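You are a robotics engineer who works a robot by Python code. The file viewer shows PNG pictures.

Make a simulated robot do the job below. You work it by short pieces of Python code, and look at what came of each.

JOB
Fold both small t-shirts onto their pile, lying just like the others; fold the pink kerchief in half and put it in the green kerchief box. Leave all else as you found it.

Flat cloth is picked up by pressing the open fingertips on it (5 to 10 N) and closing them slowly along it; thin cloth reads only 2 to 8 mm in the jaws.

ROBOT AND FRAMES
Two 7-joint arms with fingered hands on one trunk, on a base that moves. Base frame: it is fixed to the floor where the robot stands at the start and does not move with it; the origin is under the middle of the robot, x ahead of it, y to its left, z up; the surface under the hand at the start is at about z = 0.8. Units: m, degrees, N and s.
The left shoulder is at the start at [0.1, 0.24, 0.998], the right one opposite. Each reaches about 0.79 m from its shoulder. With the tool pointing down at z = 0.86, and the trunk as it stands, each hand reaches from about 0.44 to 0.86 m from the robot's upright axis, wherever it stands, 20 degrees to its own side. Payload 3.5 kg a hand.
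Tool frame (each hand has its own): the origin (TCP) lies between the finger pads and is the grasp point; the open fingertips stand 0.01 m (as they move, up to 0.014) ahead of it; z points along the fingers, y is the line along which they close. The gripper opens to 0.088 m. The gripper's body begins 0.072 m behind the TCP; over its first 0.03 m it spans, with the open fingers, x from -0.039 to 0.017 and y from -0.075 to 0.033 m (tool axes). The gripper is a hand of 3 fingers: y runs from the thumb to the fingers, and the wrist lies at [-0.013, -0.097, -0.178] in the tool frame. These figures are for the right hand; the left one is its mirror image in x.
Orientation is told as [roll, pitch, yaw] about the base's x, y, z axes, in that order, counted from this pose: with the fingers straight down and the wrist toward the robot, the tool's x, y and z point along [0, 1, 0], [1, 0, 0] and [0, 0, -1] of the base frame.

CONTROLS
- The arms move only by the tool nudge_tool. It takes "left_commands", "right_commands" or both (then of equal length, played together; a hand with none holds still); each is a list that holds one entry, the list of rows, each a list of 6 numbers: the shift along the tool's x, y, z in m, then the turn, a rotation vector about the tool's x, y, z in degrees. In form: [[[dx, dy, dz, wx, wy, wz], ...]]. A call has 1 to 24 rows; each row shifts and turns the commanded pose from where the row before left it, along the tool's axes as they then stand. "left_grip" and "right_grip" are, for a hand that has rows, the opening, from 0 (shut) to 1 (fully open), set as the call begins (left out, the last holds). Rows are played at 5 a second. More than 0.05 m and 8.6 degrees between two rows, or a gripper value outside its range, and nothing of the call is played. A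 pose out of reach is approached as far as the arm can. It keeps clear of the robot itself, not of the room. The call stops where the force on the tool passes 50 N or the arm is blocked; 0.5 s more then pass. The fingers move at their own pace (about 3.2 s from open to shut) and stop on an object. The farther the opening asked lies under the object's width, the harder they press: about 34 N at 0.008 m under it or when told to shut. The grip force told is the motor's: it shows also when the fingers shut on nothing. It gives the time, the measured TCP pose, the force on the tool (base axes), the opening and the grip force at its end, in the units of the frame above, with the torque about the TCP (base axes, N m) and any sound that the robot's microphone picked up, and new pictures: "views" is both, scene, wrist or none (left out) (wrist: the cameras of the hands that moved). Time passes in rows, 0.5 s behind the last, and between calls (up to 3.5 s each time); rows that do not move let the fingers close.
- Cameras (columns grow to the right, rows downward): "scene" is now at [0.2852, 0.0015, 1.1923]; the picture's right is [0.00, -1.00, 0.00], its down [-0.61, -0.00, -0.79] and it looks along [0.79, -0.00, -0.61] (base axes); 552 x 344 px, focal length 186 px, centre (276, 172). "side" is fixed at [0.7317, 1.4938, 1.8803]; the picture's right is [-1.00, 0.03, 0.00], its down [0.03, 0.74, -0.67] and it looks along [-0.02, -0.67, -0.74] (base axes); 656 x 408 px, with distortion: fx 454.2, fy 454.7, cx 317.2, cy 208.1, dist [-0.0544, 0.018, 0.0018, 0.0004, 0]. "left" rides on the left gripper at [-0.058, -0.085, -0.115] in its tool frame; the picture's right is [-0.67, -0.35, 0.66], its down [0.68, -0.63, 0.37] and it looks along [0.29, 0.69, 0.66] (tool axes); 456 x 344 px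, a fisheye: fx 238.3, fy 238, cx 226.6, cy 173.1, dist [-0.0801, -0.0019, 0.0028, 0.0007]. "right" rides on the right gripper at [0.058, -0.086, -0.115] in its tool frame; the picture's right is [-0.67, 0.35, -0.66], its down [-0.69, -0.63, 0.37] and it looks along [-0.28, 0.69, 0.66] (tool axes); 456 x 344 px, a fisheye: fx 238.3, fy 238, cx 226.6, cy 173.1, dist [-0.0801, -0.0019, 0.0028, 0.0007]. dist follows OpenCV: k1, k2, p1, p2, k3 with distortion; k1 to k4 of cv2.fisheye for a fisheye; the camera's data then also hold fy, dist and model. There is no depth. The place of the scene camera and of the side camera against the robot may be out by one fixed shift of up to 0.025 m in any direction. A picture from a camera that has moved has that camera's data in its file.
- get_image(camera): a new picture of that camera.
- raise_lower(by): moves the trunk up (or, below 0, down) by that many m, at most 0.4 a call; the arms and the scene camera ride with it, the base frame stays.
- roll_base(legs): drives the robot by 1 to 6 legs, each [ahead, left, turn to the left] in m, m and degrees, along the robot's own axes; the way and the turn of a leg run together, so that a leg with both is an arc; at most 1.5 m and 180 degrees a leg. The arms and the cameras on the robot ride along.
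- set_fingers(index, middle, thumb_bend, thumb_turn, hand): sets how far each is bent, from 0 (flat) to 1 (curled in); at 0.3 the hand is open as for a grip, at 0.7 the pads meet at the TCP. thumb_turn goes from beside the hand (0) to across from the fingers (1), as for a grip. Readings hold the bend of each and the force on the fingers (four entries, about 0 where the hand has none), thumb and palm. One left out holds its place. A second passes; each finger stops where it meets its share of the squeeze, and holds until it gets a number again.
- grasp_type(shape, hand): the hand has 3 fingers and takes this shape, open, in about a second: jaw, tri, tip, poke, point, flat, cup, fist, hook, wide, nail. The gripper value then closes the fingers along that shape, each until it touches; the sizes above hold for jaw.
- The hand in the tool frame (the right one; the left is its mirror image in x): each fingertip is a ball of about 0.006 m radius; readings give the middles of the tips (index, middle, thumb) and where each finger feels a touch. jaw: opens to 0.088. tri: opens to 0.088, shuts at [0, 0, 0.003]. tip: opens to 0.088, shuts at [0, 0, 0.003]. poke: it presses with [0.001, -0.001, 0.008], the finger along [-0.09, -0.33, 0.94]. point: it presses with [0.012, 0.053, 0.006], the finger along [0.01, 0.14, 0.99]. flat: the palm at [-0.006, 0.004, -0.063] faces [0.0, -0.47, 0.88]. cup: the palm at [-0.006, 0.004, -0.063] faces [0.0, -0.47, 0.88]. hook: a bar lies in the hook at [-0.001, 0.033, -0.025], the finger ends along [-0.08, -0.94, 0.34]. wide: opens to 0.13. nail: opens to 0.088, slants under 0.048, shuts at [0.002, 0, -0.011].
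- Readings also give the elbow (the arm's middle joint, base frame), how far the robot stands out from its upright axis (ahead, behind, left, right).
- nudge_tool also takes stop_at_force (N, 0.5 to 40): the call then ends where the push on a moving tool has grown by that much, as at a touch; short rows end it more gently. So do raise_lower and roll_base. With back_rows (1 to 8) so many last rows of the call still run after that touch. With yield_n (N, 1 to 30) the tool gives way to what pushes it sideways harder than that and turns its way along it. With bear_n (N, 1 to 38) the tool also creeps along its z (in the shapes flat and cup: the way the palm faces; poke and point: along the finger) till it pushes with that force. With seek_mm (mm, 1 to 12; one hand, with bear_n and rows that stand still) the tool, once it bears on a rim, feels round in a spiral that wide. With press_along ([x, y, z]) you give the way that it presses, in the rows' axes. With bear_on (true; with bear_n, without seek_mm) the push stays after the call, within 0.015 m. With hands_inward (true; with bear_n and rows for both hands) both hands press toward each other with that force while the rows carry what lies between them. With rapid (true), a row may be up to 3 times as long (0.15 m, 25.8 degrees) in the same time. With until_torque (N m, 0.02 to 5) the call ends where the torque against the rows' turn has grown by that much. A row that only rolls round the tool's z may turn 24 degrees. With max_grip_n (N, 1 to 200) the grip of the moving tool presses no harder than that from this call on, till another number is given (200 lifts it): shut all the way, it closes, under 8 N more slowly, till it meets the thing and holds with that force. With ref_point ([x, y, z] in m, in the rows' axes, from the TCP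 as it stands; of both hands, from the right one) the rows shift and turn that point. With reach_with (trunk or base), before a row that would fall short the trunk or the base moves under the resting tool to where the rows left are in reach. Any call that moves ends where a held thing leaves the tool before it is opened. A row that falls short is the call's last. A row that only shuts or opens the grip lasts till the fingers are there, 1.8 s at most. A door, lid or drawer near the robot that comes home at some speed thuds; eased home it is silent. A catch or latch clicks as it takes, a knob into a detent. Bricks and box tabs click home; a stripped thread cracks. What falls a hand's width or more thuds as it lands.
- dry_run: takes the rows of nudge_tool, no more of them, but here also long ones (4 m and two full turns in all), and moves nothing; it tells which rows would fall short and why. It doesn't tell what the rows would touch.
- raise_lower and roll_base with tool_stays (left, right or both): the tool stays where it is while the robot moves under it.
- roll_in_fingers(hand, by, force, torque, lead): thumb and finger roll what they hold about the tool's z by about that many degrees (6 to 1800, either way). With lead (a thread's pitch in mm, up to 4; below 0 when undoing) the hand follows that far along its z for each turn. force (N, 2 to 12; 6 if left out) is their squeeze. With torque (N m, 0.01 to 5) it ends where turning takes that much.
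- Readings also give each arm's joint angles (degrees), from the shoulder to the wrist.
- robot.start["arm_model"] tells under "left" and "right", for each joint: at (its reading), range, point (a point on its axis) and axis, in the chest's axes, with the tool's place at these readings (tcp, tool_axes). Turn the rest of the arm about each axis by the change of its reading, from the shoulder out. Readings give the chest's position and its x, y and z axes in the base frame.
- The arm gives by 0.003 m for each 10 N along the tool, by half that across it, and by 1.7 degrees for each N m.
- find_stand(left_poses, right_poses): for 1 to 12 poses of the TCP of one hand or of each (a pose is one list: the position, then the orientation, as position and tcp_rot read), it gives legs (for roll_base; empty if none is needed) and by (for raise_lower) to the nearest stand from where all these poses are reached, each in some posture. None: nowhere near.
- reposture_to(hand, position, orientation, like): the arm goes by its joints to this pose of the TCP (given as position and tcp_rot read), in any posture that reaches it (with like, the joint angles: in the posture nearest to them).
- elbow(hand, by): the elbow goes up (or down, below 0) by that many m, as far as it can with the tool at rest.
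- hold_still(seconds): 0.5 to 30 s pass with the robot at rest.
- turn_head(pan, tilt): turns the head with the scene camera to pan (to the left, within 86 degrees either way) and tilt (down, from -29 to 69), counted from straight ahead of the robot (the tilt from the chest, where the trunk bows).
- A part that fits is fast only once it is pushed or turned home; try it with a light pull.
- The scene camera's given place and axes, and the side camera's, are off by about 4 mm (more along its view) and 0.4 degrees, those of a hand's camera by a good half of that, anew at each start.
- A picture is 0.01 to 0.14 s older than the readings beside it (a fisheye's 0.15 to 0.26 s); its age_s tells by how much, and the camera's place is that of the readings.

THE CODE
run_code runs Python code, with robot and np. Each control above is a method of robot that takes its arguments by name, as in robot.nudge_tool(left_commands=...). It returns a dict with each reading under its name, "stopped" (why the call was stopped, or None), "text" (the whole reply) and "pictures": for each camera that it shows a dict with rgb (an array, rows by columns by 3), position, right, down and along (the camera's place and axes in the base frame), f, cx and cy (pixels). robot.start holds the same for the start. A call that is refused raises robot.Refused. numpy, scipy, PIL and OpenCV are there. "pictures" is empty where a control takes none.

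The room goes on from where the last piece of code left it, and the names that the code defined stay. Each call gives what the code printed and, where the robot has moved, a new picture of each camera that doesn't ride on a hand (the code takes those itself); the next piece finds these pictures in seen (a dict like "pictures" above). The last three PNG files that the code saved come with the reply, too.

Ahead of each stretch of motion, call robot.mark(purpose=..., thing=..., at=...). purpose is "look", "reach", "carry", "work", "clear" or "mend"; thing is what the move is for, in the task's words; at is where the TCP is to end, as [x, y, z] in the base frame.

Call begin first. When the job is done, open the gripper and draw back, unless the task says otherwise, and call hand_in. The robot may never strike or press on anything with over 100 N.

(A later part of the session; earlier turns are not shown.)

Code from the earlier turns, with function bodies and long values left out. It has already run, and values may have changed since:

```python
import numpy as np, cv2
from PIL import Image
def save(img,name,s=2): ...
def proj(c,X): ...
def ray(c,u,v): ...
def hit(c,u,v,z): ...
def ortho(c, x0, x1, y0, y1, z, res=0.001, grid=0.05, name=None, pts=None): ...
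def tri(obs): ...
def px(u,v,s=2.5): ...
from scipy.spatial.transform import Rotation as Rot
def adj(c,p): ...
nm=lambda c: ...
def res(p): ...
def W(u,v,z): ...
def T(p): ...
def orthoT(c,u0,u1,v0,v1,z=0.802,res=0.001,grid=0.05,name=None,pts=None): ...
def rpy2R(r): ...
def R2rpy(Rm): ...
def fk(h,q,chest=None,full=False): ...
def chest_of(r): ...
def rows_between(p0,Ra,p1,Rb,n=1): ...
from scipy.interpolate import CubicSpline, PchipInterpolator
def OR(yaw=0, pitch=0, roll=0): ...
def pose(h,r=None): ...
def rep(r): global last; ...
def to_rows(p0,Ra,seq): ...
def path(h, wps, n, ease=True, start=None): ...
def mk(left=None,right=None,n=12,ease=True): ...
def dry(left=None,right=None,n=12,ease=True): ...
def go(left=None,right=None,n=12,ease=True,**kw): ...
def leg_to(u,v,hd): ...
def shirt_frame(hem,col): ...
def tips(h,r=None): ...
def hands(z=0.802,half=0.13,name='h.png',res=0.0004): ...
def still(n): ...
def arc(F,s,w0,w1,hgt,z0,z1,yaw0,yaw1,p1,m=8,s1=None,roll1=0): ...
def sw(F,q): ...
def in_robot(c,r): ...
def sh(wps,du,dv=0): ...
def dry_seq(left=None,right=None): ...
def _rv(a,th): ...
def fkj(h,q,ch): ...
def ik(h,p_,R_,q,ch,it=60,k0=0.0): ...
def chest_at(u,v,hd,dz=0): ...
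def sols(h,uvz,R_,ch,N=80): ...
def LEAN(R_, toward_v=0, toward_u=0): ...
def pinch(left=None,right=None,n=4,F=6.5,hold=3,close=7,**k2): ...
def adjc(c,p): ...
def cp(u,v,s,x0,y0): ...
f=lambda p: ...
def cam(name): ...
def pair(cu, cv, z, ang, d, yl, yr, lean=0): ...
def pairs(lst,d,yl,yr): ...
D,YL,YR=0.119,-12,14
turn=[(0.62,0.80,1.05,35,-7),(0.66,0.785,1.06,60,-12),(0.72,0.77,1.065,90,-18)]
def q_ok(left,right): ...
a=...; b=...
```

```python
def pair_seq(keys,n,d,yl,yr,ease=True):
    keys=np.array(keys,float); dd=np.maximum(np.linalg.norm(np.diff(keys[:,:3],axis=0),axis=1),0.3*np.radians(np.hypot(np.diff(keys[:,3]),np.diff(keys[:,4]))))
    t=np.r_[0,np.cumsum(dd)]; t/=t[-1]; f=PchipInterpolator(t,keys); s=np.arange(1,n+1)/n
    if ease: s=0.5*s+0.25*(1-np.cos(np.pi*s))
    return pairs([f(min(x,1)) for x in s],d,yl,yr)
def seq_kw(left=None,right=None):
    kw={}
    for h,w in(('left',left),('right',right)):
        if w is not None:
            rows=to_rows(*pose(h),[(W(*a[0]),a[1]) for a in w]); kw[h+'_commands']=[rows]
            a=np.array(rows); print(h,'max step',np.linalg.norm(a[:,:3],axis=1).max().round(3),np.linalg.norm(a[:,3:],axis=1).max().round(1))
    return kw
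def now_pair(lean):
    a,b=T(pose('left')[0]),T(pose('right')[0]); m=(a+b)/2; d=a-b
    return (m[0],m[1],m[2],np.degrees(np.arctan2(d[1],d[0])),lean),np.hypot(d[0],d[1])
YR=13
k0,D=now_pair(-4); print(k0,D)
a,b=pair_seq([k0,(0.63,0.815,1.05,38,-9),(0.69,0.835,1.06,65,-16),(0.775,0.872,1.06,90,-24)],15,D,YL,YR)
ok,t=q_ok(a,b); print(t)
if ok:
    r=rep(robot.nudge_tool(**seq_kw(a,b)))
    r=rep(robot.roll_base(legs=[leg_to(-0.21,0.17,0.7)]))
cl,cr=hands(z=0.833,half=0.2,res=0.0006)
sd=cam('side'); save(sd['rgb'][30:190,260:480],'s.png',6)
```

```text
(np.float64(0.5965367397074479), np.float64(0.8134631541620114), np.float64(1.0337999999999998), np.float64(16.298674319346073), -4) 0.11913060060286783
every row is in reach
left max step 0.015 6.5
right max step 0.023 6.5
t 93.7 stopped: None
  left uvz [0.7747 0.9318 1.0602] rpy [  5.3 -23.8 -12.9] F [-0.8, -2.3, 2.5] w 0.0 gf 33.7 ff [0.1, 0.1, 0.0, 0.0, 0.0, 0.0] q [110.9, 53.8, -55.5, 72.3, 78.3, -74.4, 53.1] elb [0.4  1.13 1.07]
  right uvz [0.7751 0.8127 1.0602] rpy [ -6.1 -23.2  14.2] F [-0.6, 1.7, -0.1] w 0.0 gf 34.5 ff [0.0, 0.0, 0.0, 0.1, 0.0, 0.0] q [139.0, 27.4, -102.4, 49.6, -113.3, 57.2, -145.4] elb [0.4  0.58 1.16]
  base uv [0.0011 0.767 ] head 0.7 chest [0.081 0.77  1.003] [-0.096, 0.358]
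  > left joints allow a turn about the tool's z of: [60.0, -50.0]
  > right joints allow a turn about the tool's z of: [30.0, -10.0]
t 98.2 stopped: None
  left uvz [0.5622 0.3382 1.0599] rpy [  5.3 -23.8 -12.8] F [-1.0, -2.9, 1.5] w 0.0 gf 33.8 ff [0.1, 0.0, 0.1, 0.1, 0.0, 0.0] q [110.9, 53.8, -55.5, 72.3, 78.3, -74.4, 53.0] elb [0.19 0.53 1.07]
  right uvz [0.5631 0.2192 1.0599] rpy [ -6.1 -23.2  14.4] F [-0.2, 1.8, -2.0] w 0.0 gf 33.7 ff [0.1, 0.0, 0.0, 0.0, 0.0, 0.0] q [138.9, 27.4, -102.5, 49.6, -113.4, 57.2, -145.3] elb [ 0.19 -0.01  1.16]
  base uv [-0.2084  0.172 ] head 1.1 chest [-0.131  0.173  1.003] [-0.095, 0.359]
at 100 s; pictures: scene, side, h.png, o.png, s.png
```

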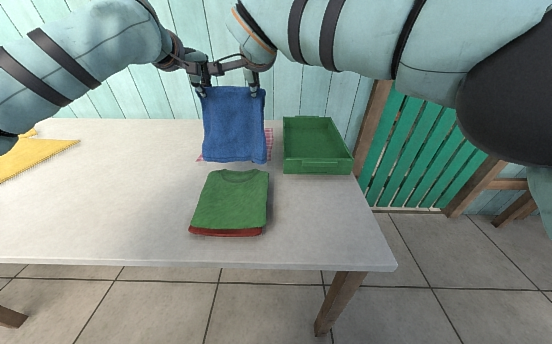

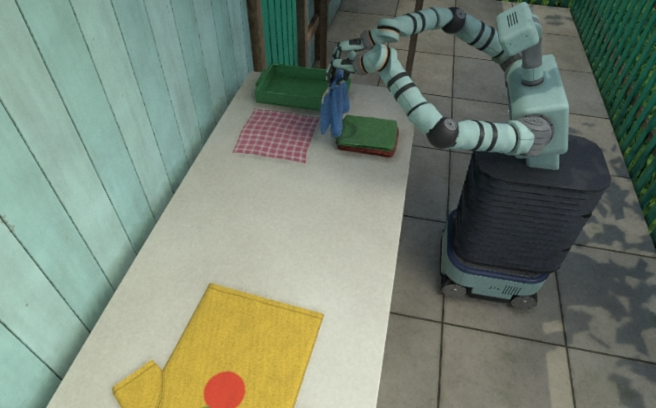

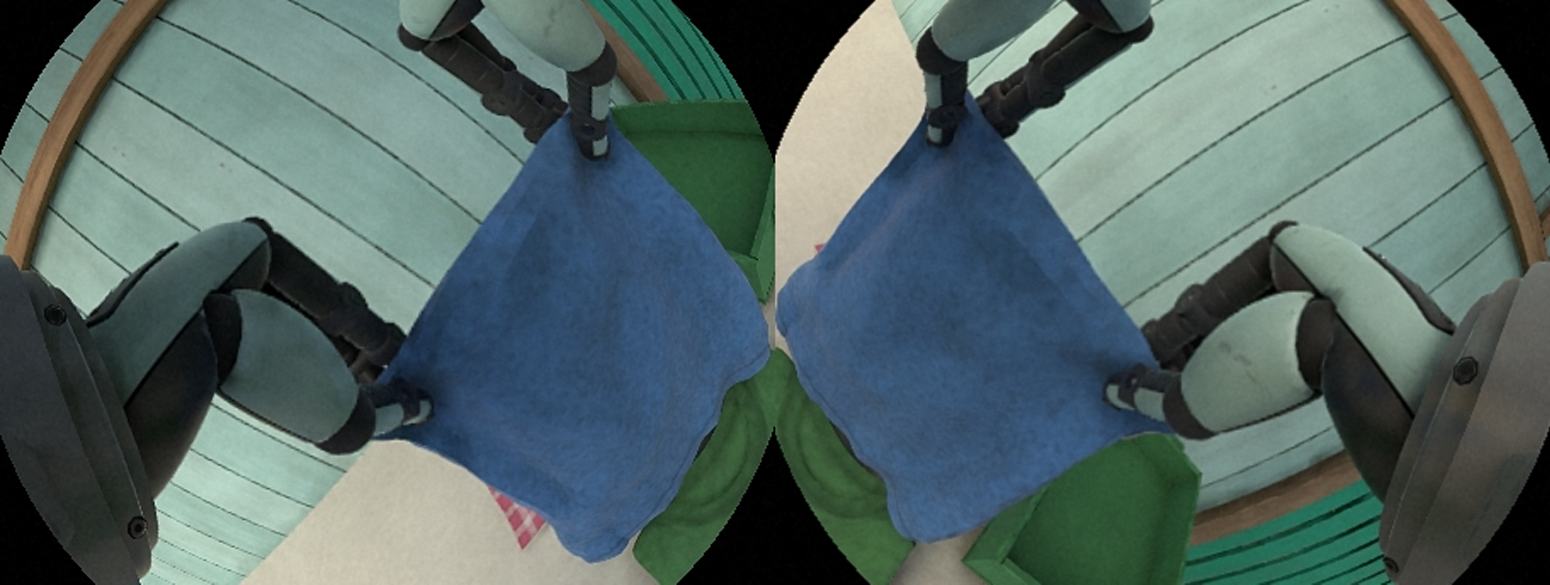

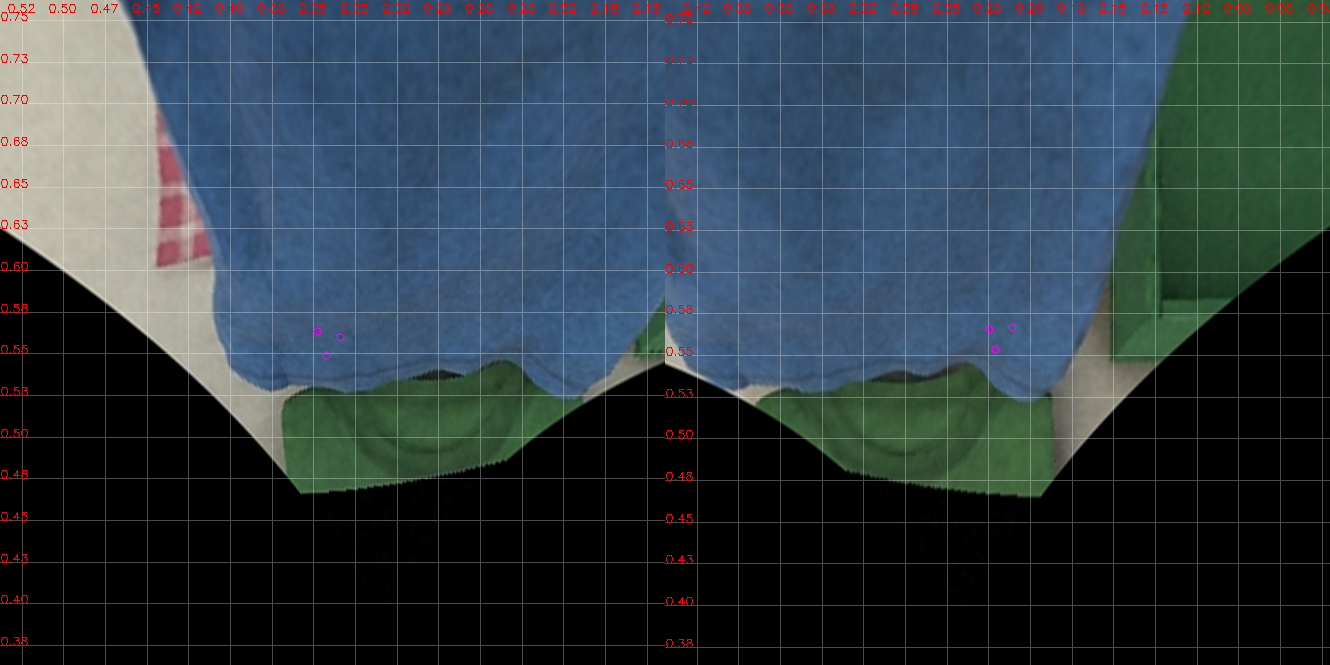

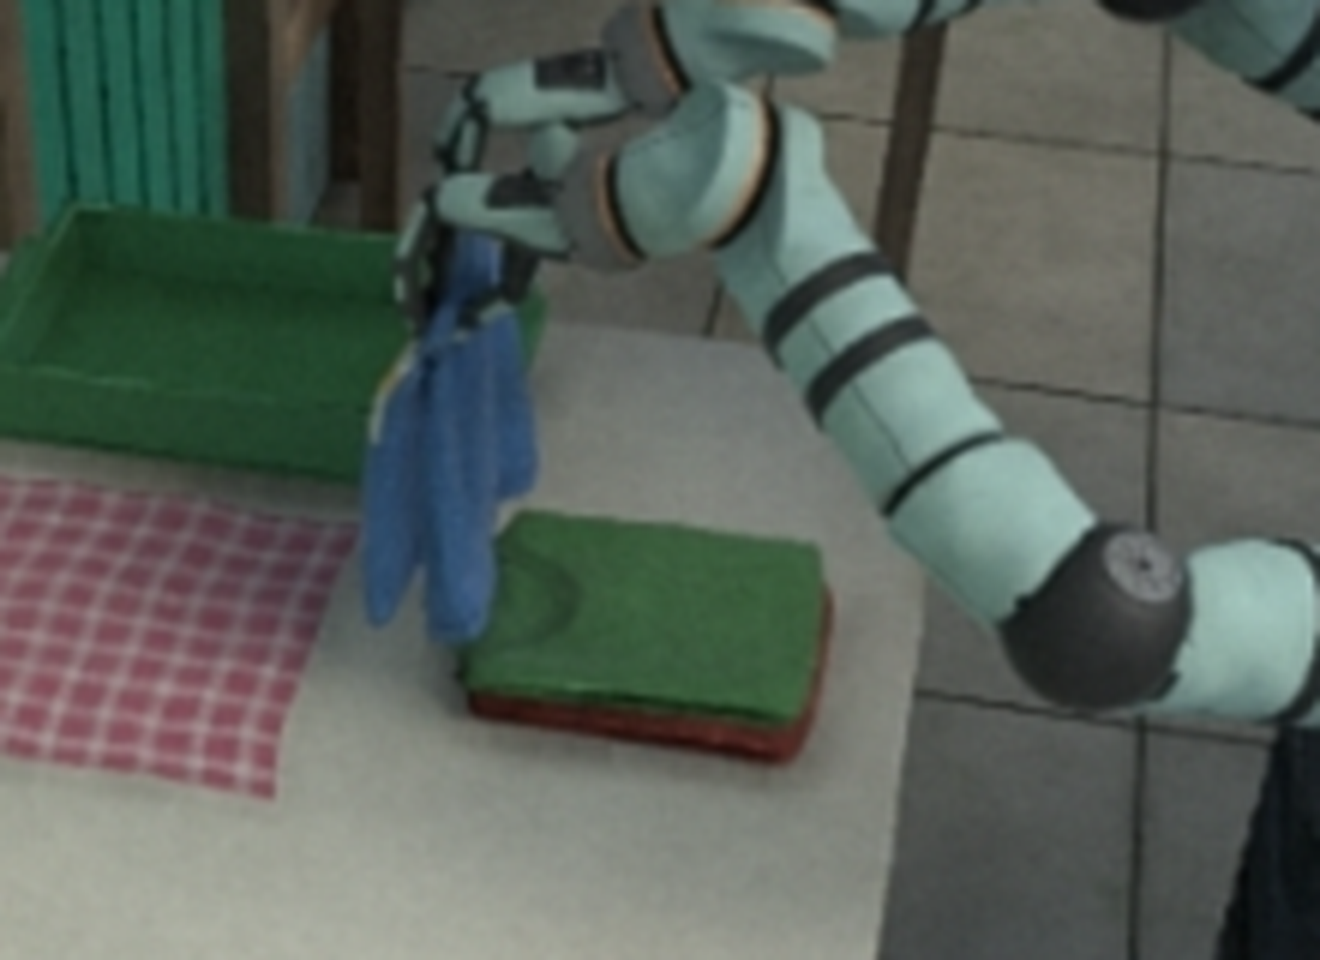

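```python
sc=cam('scene'); save(sc['rgb'][70:250,170:310],'s.png',5)
for z in(0.85,0.865,0.88):
    print(z,'scene',[T(hit(sc,u,v,z)).round(3) for u,v in((204,161),(235,161),(265,163))],'\n   left',[T(hit(cl,u/1.7,v/1.7,z)).round(3) for u,v in((600,560),(690,455),(765,365))],'\n   side',[T(hit(sd,*cp(u,v,6,260,30),z)).round(3) for u,v in((455,640),(378,625),(520,495))])
Image.fromarray(orthoT(sc,0.25,0.7,0.1,0.45,z=0.833,res=0.0006)).save('o.png')
```

```text
0.85 scene [array([0.557, 0.395, 0.85 ]), array([0.559, 0.297, 0.85 ]), array([0.55 , 0.201, 0.85 ])] 
   left [array([0.529, 0.386, 0.85 ]), array([0.534, 0.29 , 0.85 ]), array([0.517, 0.208, 0.85 ])] 
   side [array([0.539, 0.35 , 0.85 ]), array([0.588, 0.346, 0.85 ]), array([0.528, 0.196, 0.85 ])]
0.865 scene [array([0.536, 0.384, 0.865]), array([0.538, 0.29 , 0.865]), array([0.53 , 0.199, 0.865])] 
   left [array([0.524, 0.381, 0.865]), array([0.528, 0.291, 0.865]), array([0.512, 0.213, 0.865])] 
   side [array([0.536, 0.368, 0.865]), array([0.584, 0.365, 0.865]), array([0.525, 0.217, 0.865])]
0.88 scene [array([0.515, 0.374, 0.88 ]), array([0.517, 0.284, 0.88 ]), array([0.509, 0.197, 0.88 ])] 
   left [array([0.518, 0.377, 0.88 ]), array([0.523, 0.291, 0.88 ]), array([0.507, 0.218, 0.88 ])] 
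   side [array([0.533, 0.387, 0.88 ]), array([0.58 , 0.383, 0.88 ]), array([0.522, 0.237, 0.88 ])]
at 100 s; pictures: s.png, o.png
```

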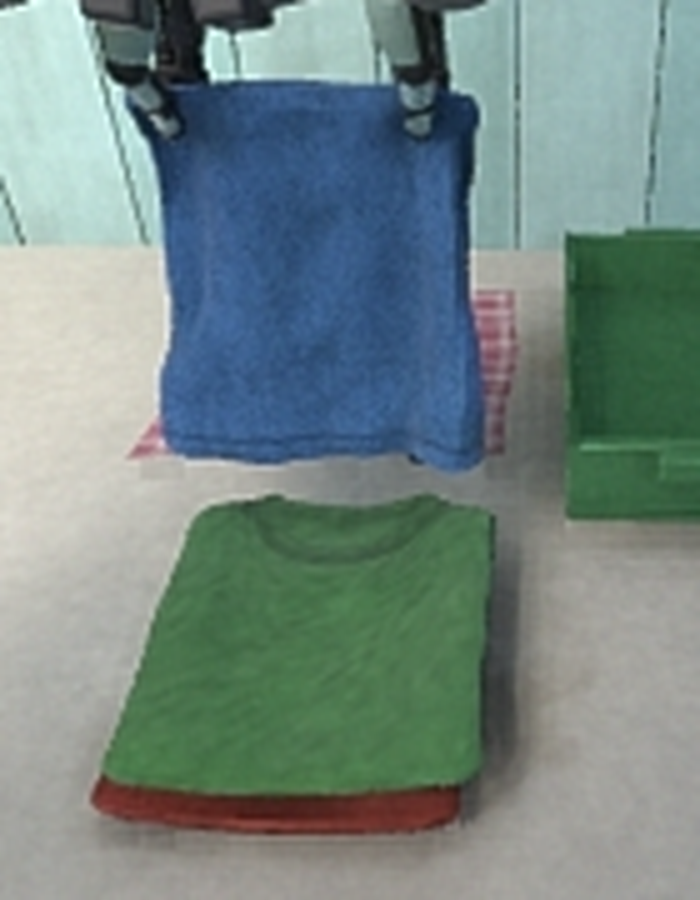

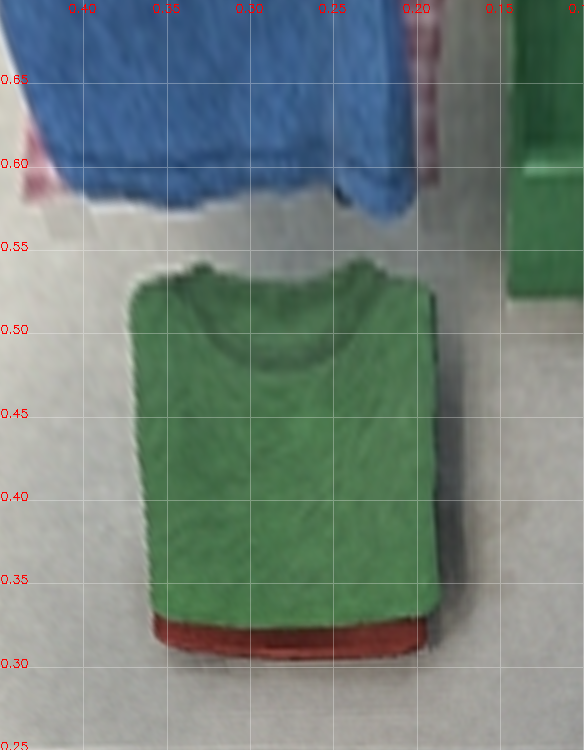

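```python
k0,D=now_pair(-24)
keys=[k0,(0.595,0.275,1.03,90,-28),(0.592,0.274,1.008,90,-29),(0.55,0.274,1.0,90,-29),(0.50,0.274,0.98,90,-29),(0.45,0.274,0.95,90,-30),(0.405,0.274,0.912,90,-32),(0.372,0.274,0.875,90,-34)]
a,b=pair_seq(keys,22,D,YL,YR)
ok,t=q_ok(a,b); print(t)
if ok:
    r=rep(robot.nudge_tool(**seq_kw(a,b)))
cl,cr=hands(z=0.84,half=0.2,res=0.0006)
sd=cam('side'); save(sd['rgb'][70:190,280:450],'s.png',8)
```

```text
every row is in reach
left max step 0.021 1.0
right max step 0.021 1.1
t 105.2 stopped: None
  left uvz [0.3712 0.3332 0.8747] rpy [  8.1 -33.1 -14.3] F [-1.0, -2.8, 2.0] w 0.0 gf 33.7 ff [0.1, 0.1, 0.0, 0.1, 0.0, 0.0] q [77.6, 71.8, -57.8, 135.9, 40.4, -87.9, 102.2] elb [0.11 0.64 0.98]
  right uvz [0.3711 0.2146 0.8745] rpy [ -8.5 -33.   15.6] F [2.0, 0.8, 0.5] w 0.0 gf 34.6 ff [0.0, 0.0, 0.0, 0.0, 0.1, 0.1] q [154.1, 21.9, -130.9, 116.5, -163.7, 77.3, -61.7] elb [0.15 0.02 1.21]
  base uv [-0.2083  0.172 ] head 1.1 chest [-0.131  0.173  1.003] [-0.095, 0.359]
  > left joints allow a turn about the tool's z of: [50.0, -50.0]
  > right joints allow a turn about the tool's z of: [40.0, 0.0]
at 108 s; pictures: scene, side, h.png, o.png, s.png
```

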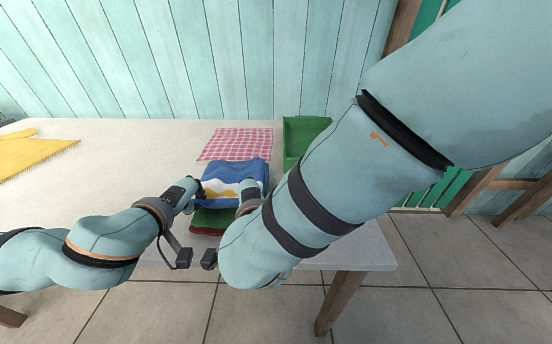

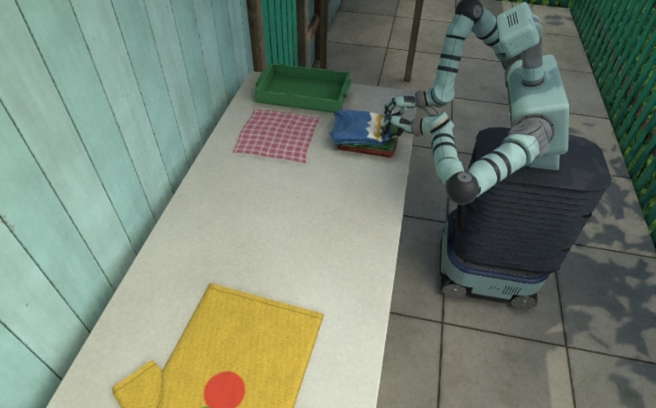

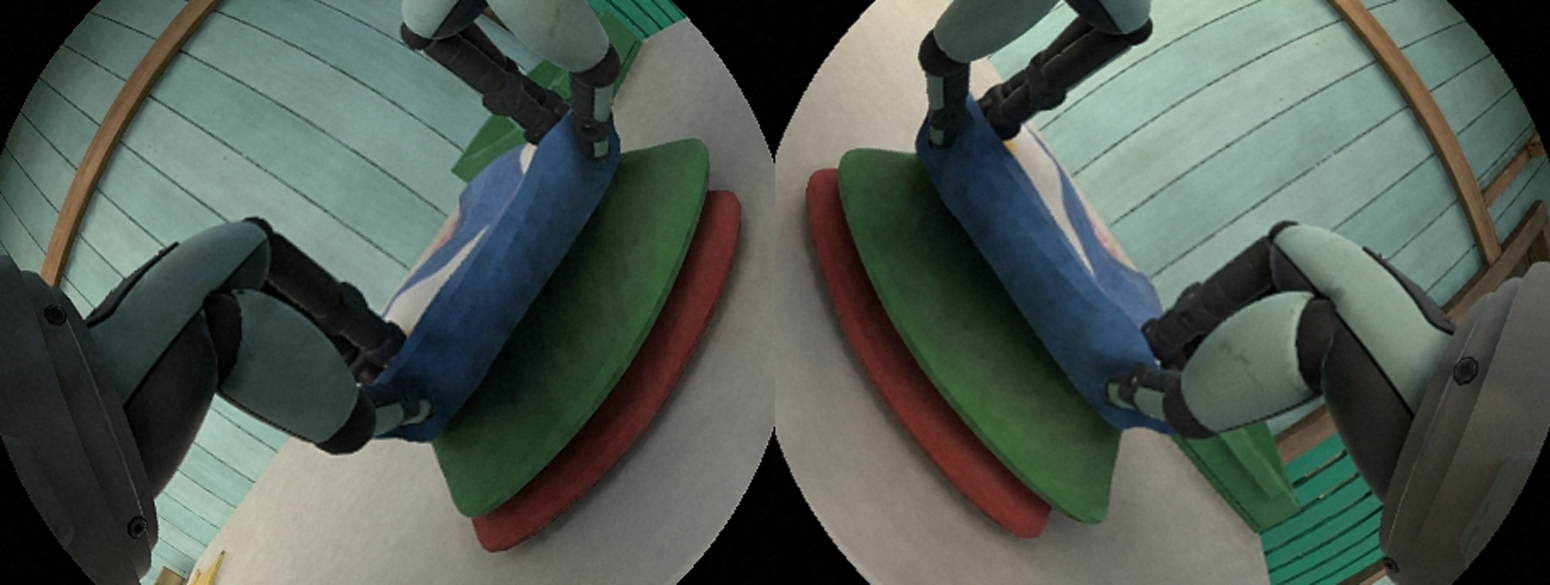

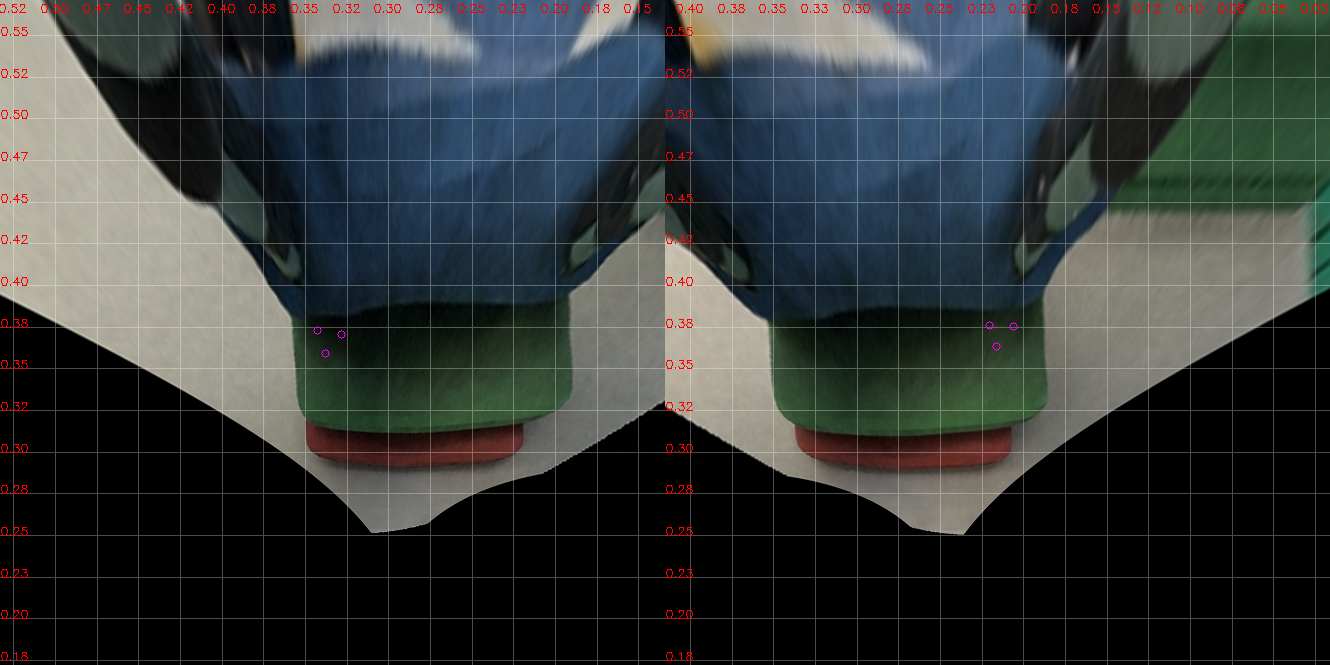

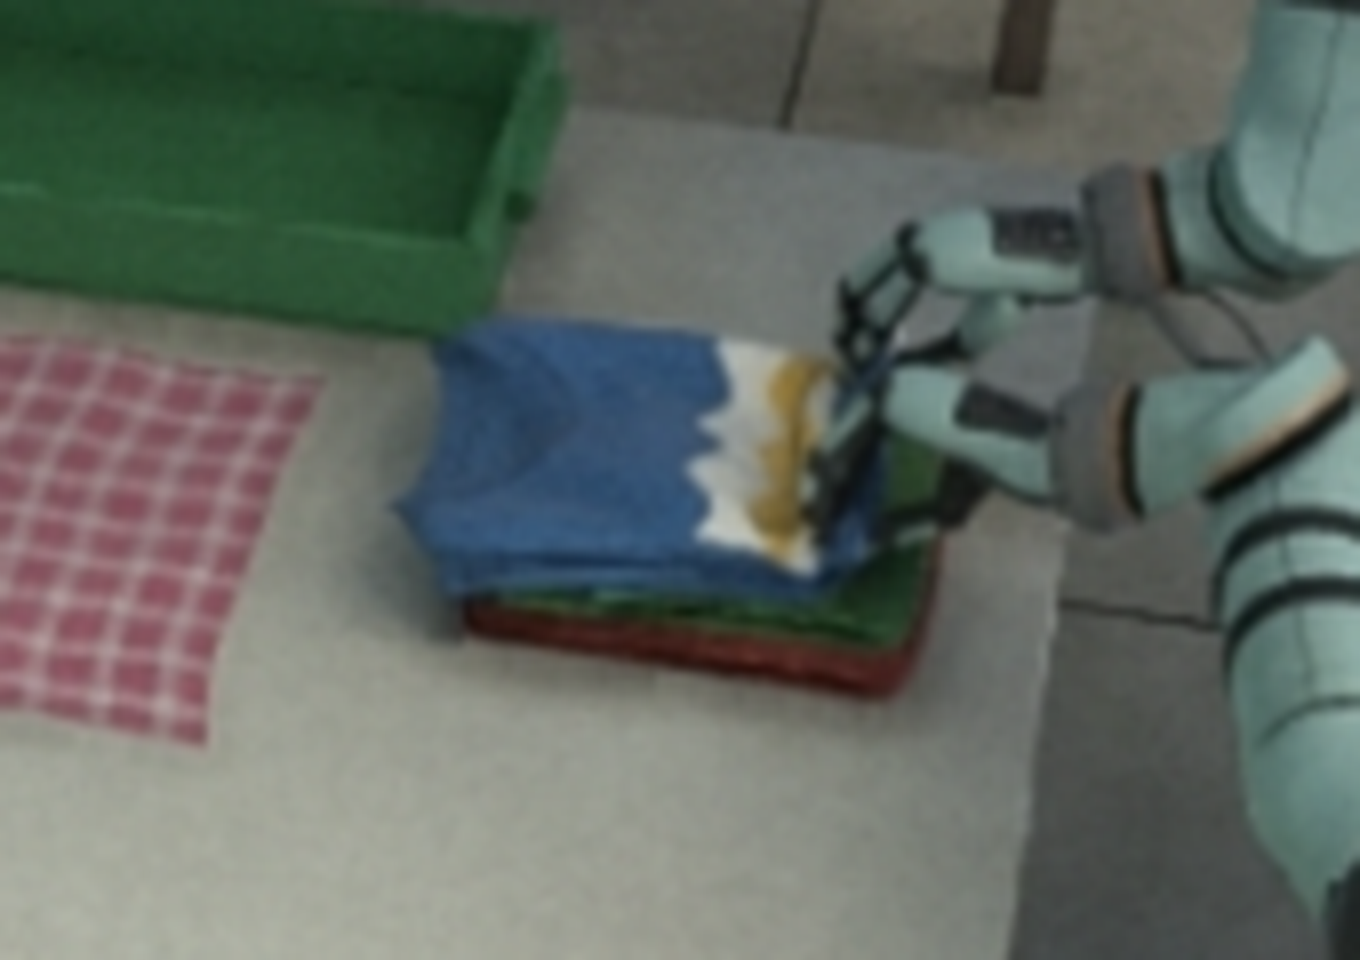

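```python
sc=cam('scene'); save(sc['rgb'][140:250,170:300],'s.png',9)
for z in(0.84,0.85,0.86): print(z,[T(hit(sd,*cp(u,v,8,280,70),z)).round(3) for u,v in((392,503),(433,343),(447,590))])
for lf in(-34,-32,-28,-24):
    a,b=pair_seq([now_pair(-34)[0],(0.346,0.274,0.858,90,lf)],4,D,YL,YR); print(lf,q_ok(a,b))
```

```text
0.84 [array([0.571, 0.321, 0.84 ]), array([0.577, 0.196, 0.84 ]), array([0.534, 0.377, 0.84 ])]
0.85 [array([0.568, 0.334, 0.85 ]), array([0.574, 0.209, 0.85 ]), array([0.532, 0.389, 0.85 ])]
0.86 [array([0.566, 0.346, 0.86 ]), array([0.572, 0.223, 0.86 ]), array([0.529, 0.401, 0.86 ])]
-34 (True, 'every row is in reach')
-32 (True, 'every row is in reach')
-28 (True, 'every row is in reach')
-24 (True, 'every row is in reach')
at 108 s; pictures: scene, side, s.png
```

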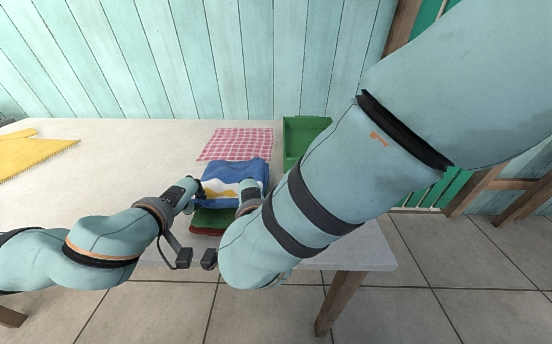

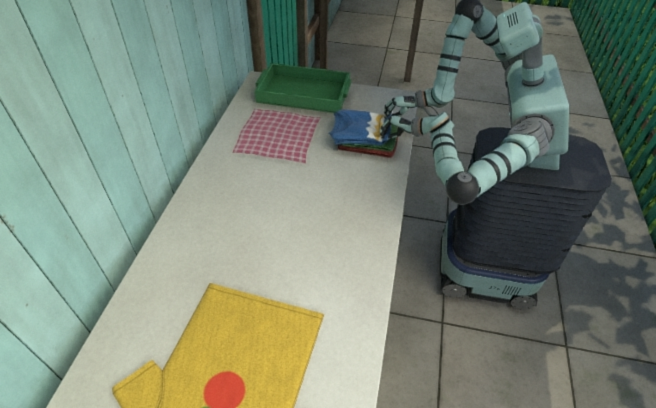

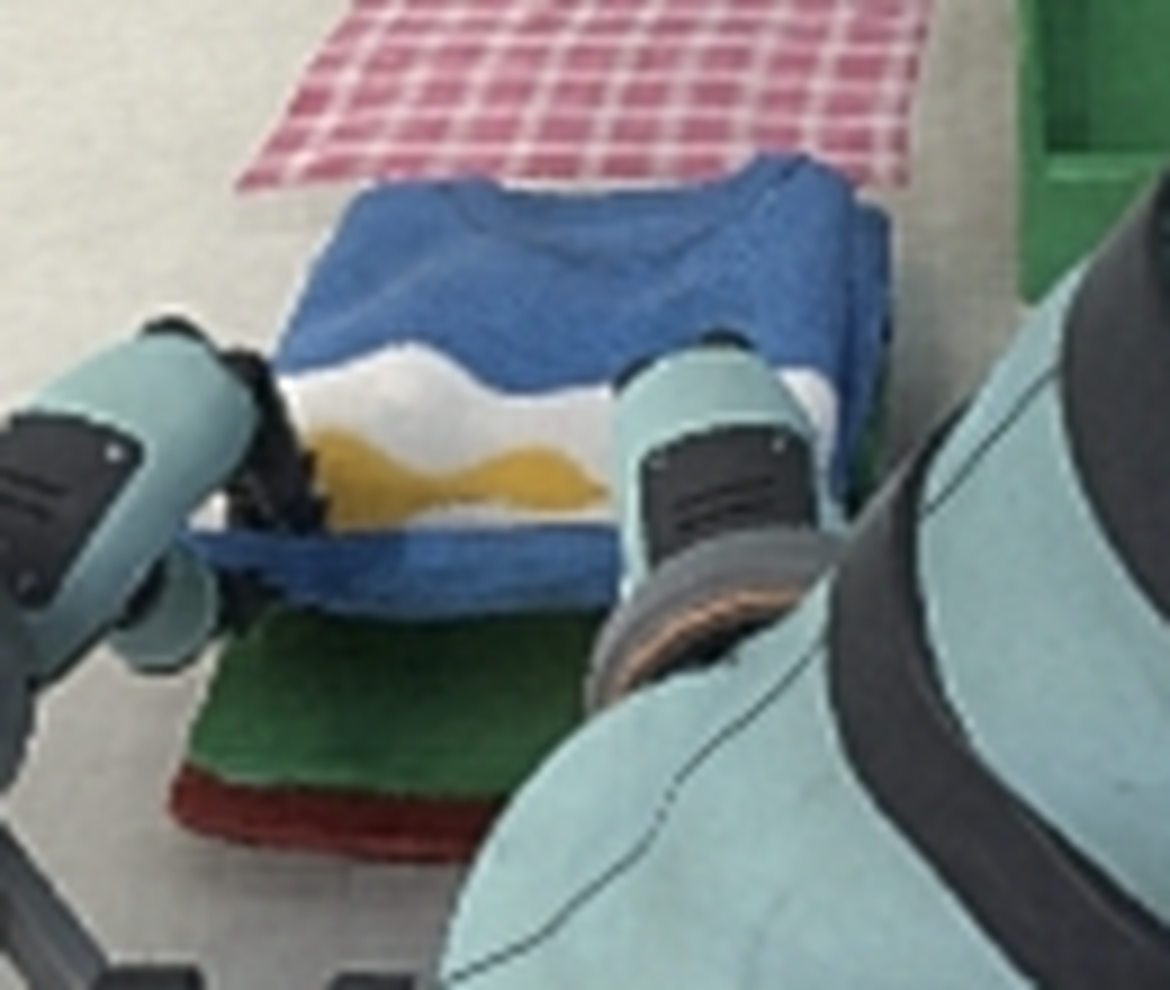

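```python
a,b=pair_seq([now_pair(-34)[0],(0.343,0.274,0.859,90,-34)],5,D,YL,YR); ok,t=q_ok(a,b); print(t)
if ok:
    r=rep(robot.nudge_tool(**seq_kw(a,b)))
    robot.mark(purpose='clear',thing='folded blue t-shirt',at=[float(x) for x in W(0.30,0.335,0.89)])
    a,b=pair_seq([now_pair(-34)[0],(0.337,0.274,0.862,90,-33)],4,D,YL,YR)
    r=rep(robot.nudge_tool(**seq_kw(a,b),left_grip=0.36,right_grip=0.36))
cl,cr=hands(z=0.84,half=0.2,res=0.0006)
sd=cam('side'); save(sd['rgb'][70:190,280:450],'s.png',8)
```

```text
every row is in reach
left max step 0.008 0.2
right max step 0.008 0.2
t 109.0 stopped: None
  left uvz [0.3438 0.3336 0.8608] rpy [  8.2 -33.3 -14.3] F [-0.3, -1.9, 5.5] w 0.0 gf 34.4 ff [0.0, 0.0, 0.0, 0.0, 0.0, 0.0] q [74.0, 72.2, -58.4, 141.1, 38.0, -92.5, 106.0] elb [0.11 0.65 0.96]
  right uvz [0.3436 0.2144 0.8605] rpy [ -8.5 -33.3  15.5] F [1.8, 1.4, 4.3] w 0.0 gf 33.6 ff [0.0, 0.1, 0.0, 0.0, 0.1, 0.0] q [156.6, 17.0, -132.3, 120.6, -164.0, 80.7, -55.5] elb [0.14 0.05 1.21]
  base uv [-0.2083  0.172 ] head 1.1 chest [-0.132  0.173  1.003] [-0.095, 0.359]
  > left joints allow a turn about the tool's z of: [60.0, -50.0]
  > right joints allow a turn about the tool's z of: [40.0, 0.0]
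left max step 0.002 0.5
right max step 0.002 0.5
t 110.6 stopped: None
  left uvz [0.3362 0.3339 0.8604] rpy [  7.5 -31.9 -14.5] F [-0.2, -1.5, 0.3] w 0.0329 gf 0.1 ff [0.0, 0.1, 0.0, 0.0, 0.0, 0.0] q [74.1, 73.2, -57.8, 142.4, 40.2, -92.4, 106.0] elb [0.1  0.65 0.97]
  right uvz [0.3367 0.2141 0.8607] rpy [ -8.7 -32.1  15.6] F [-1.3, -0.7, -1.8] w 0.0329 gf 0.0 ff [0.0, 0.1, 0.1, 0.1, 0.0, 0.0] q [157.2, 17.5, -131.5, 121.6, -162.4, 80.1, -56.4] elb [0.13 0.05 1.22]
  base uv [-0.2084  0.1721] head 1.1 chest [-0.132  0.174  1.002] [-0.095, 0.359]
  > left joints allow a turn about the tool's z of: [60.0, -40.0]
  > right joints allow a turn about the tool's z of: [40.0, 0.0]
at 111 s; pictures: scene, side, h.png, o.png, s.png
```

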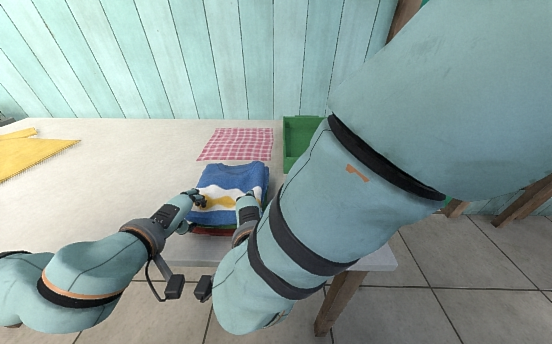

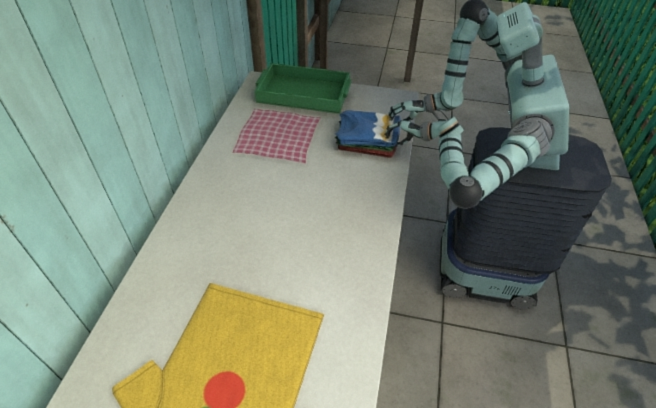

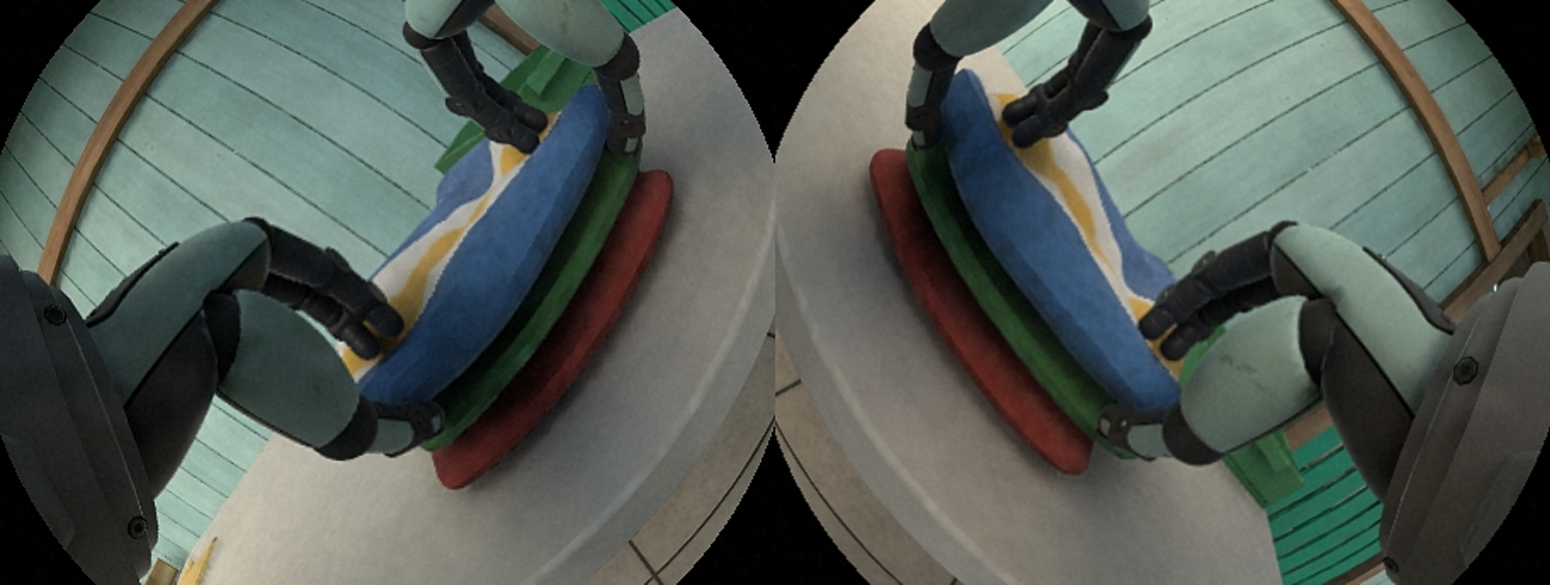

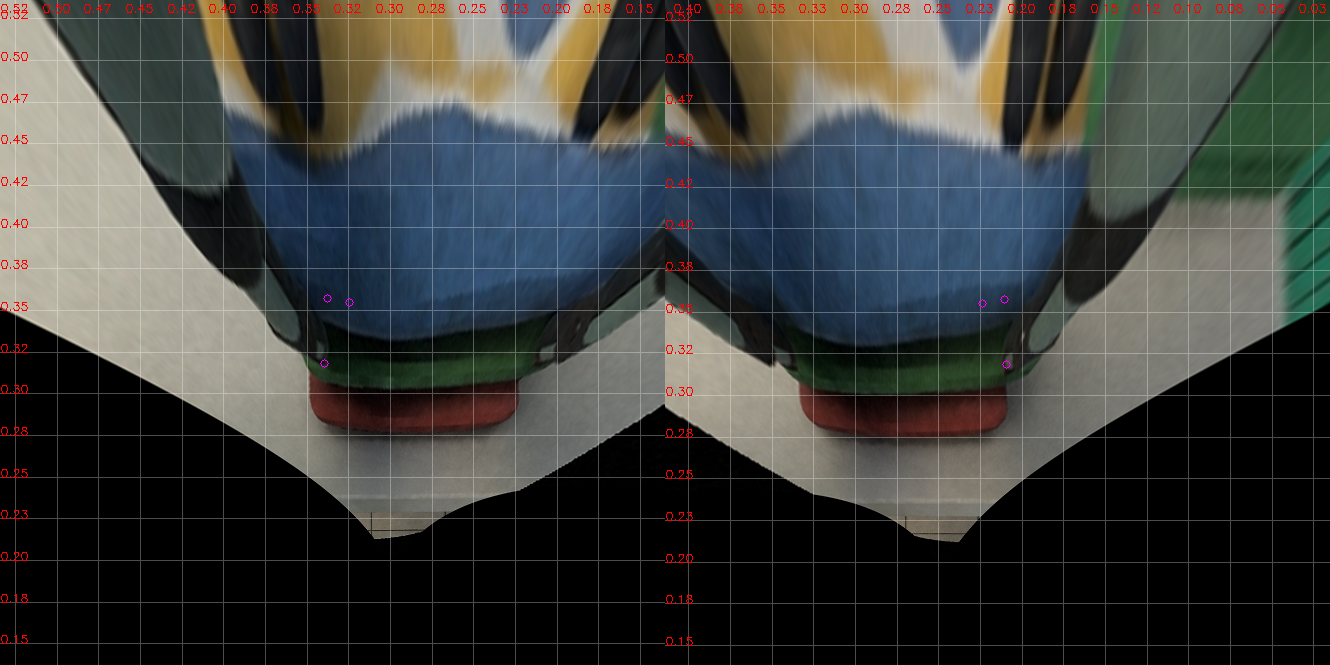

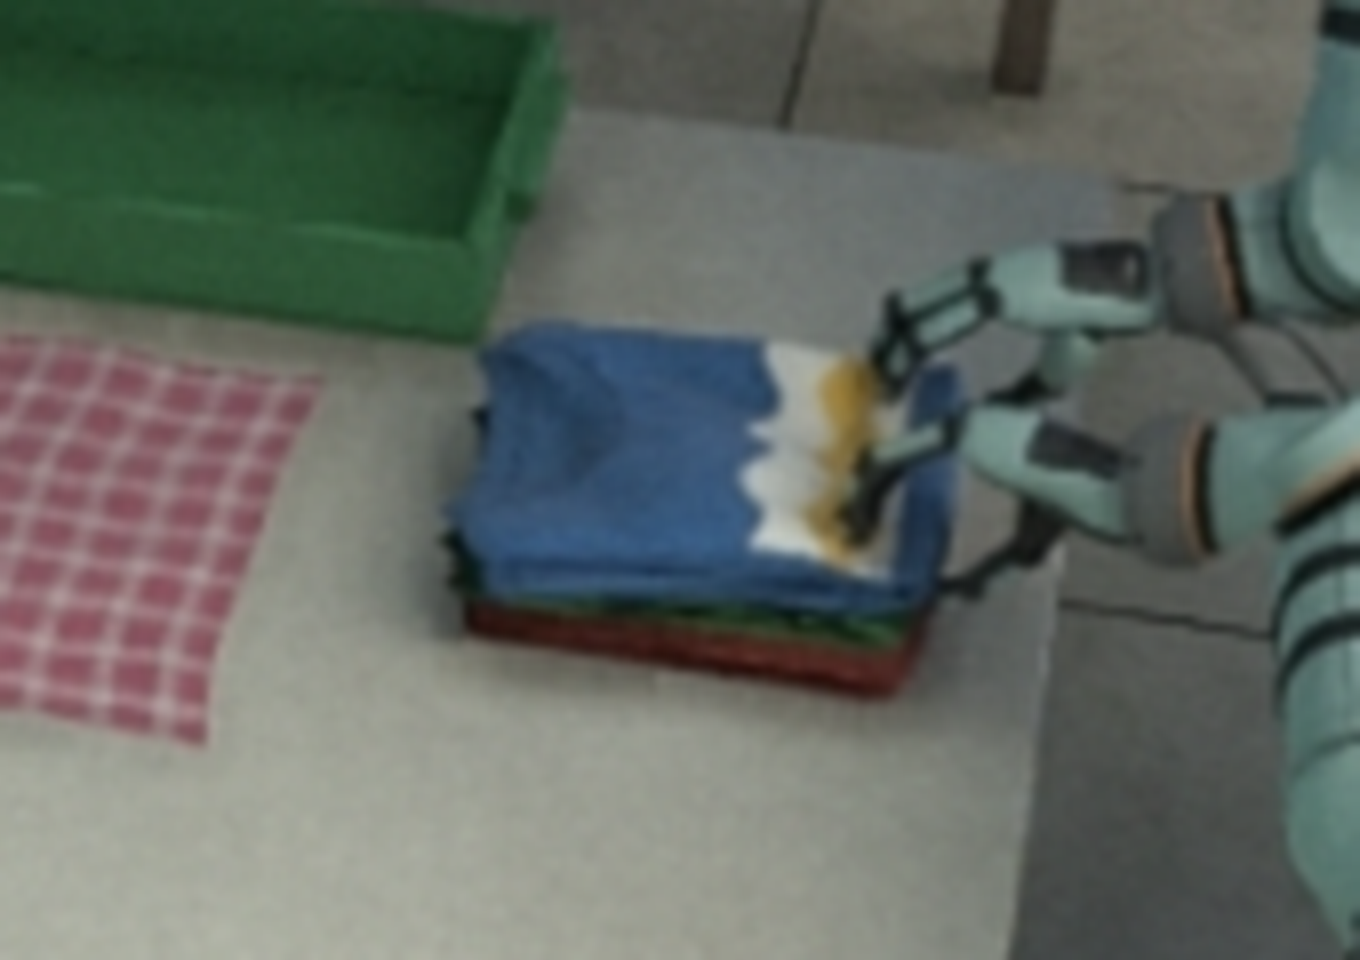

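```python
wl=[((0.318,0.334,0.872),LEAN(OR(YL),0,-24)),((0.303,0.338,0.90),LEAN(OR(-11),0,-12)),((0.29,0.36,0.935),OR(-10))]
wr=[((0.318,0.214,0.872),LEAN(OR(YR),0,-24)),((0.305,0.205,0.90),LEAN(OR(10),0,-12)),((0.325,0.12,0.93),OR(3,-3)),((0.35,0.055,0.935),OR(-4))]
wl=[w+(t,) for w,t in zip(wl,(2,4,9))]; wr=[w+(t,) for w,t in zip(wr,(2,4,7,9))]
if dry(wl,wr,11):
    r=go(wl,wr,11)
sc=cam('scene'); save(sc['rgb'][140:250,170:300],'s.png',9)
sd=cam('side'); save(sd['rgb'][70:190,280:450],'o.png',8)
cl,cr=cam('left'),cam('right'); save(np.hstack([cl['rgb'],cr['rgb']]),'h.png',1.7)
```

```text
every row is in reach
t 114.0 stopped: None
  left uvz [0.2899 0.3596 0.9352] rpy [-0.2 -0.1 -9.8] F [-2.0, -2.8, -1.0] w 0.0325 gf 0.0 ff [0.0, 0.0, 0.0, 0.0, 0.0, 0.1] q [96.6, 82.8, -50.7, 132.2, 107.2, -98.3, 94.6] elb [0.09 0.65 1.06]
  right uvz [0.35   0.0551 0.9345] rpy [ 0.1  0.4 -4. ] F [0.1, 0.1, -0.6] w 0.0329 gf 0.2 ff [0.0, 0.0, 0.0, 0.1, 0.0, 0.1] q [151.8, 64.0, -118.5, 117.9, -115.9, 70.7, -110.3] elb [ 0.12 -0.19  1.21]
  base uv [-0.2084  0.172 ] head 1.1 chest [-0.132  0.173  1.004] [-0.095, 0.359]
  > left joints allow a turn about the tool's z of: [100.0, -100.0]
  > right joints allow a turn about the tool's z of: [310.0, -40.0]
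at 114 s; pictures: scene, side, s.png, o.png, h.png
```

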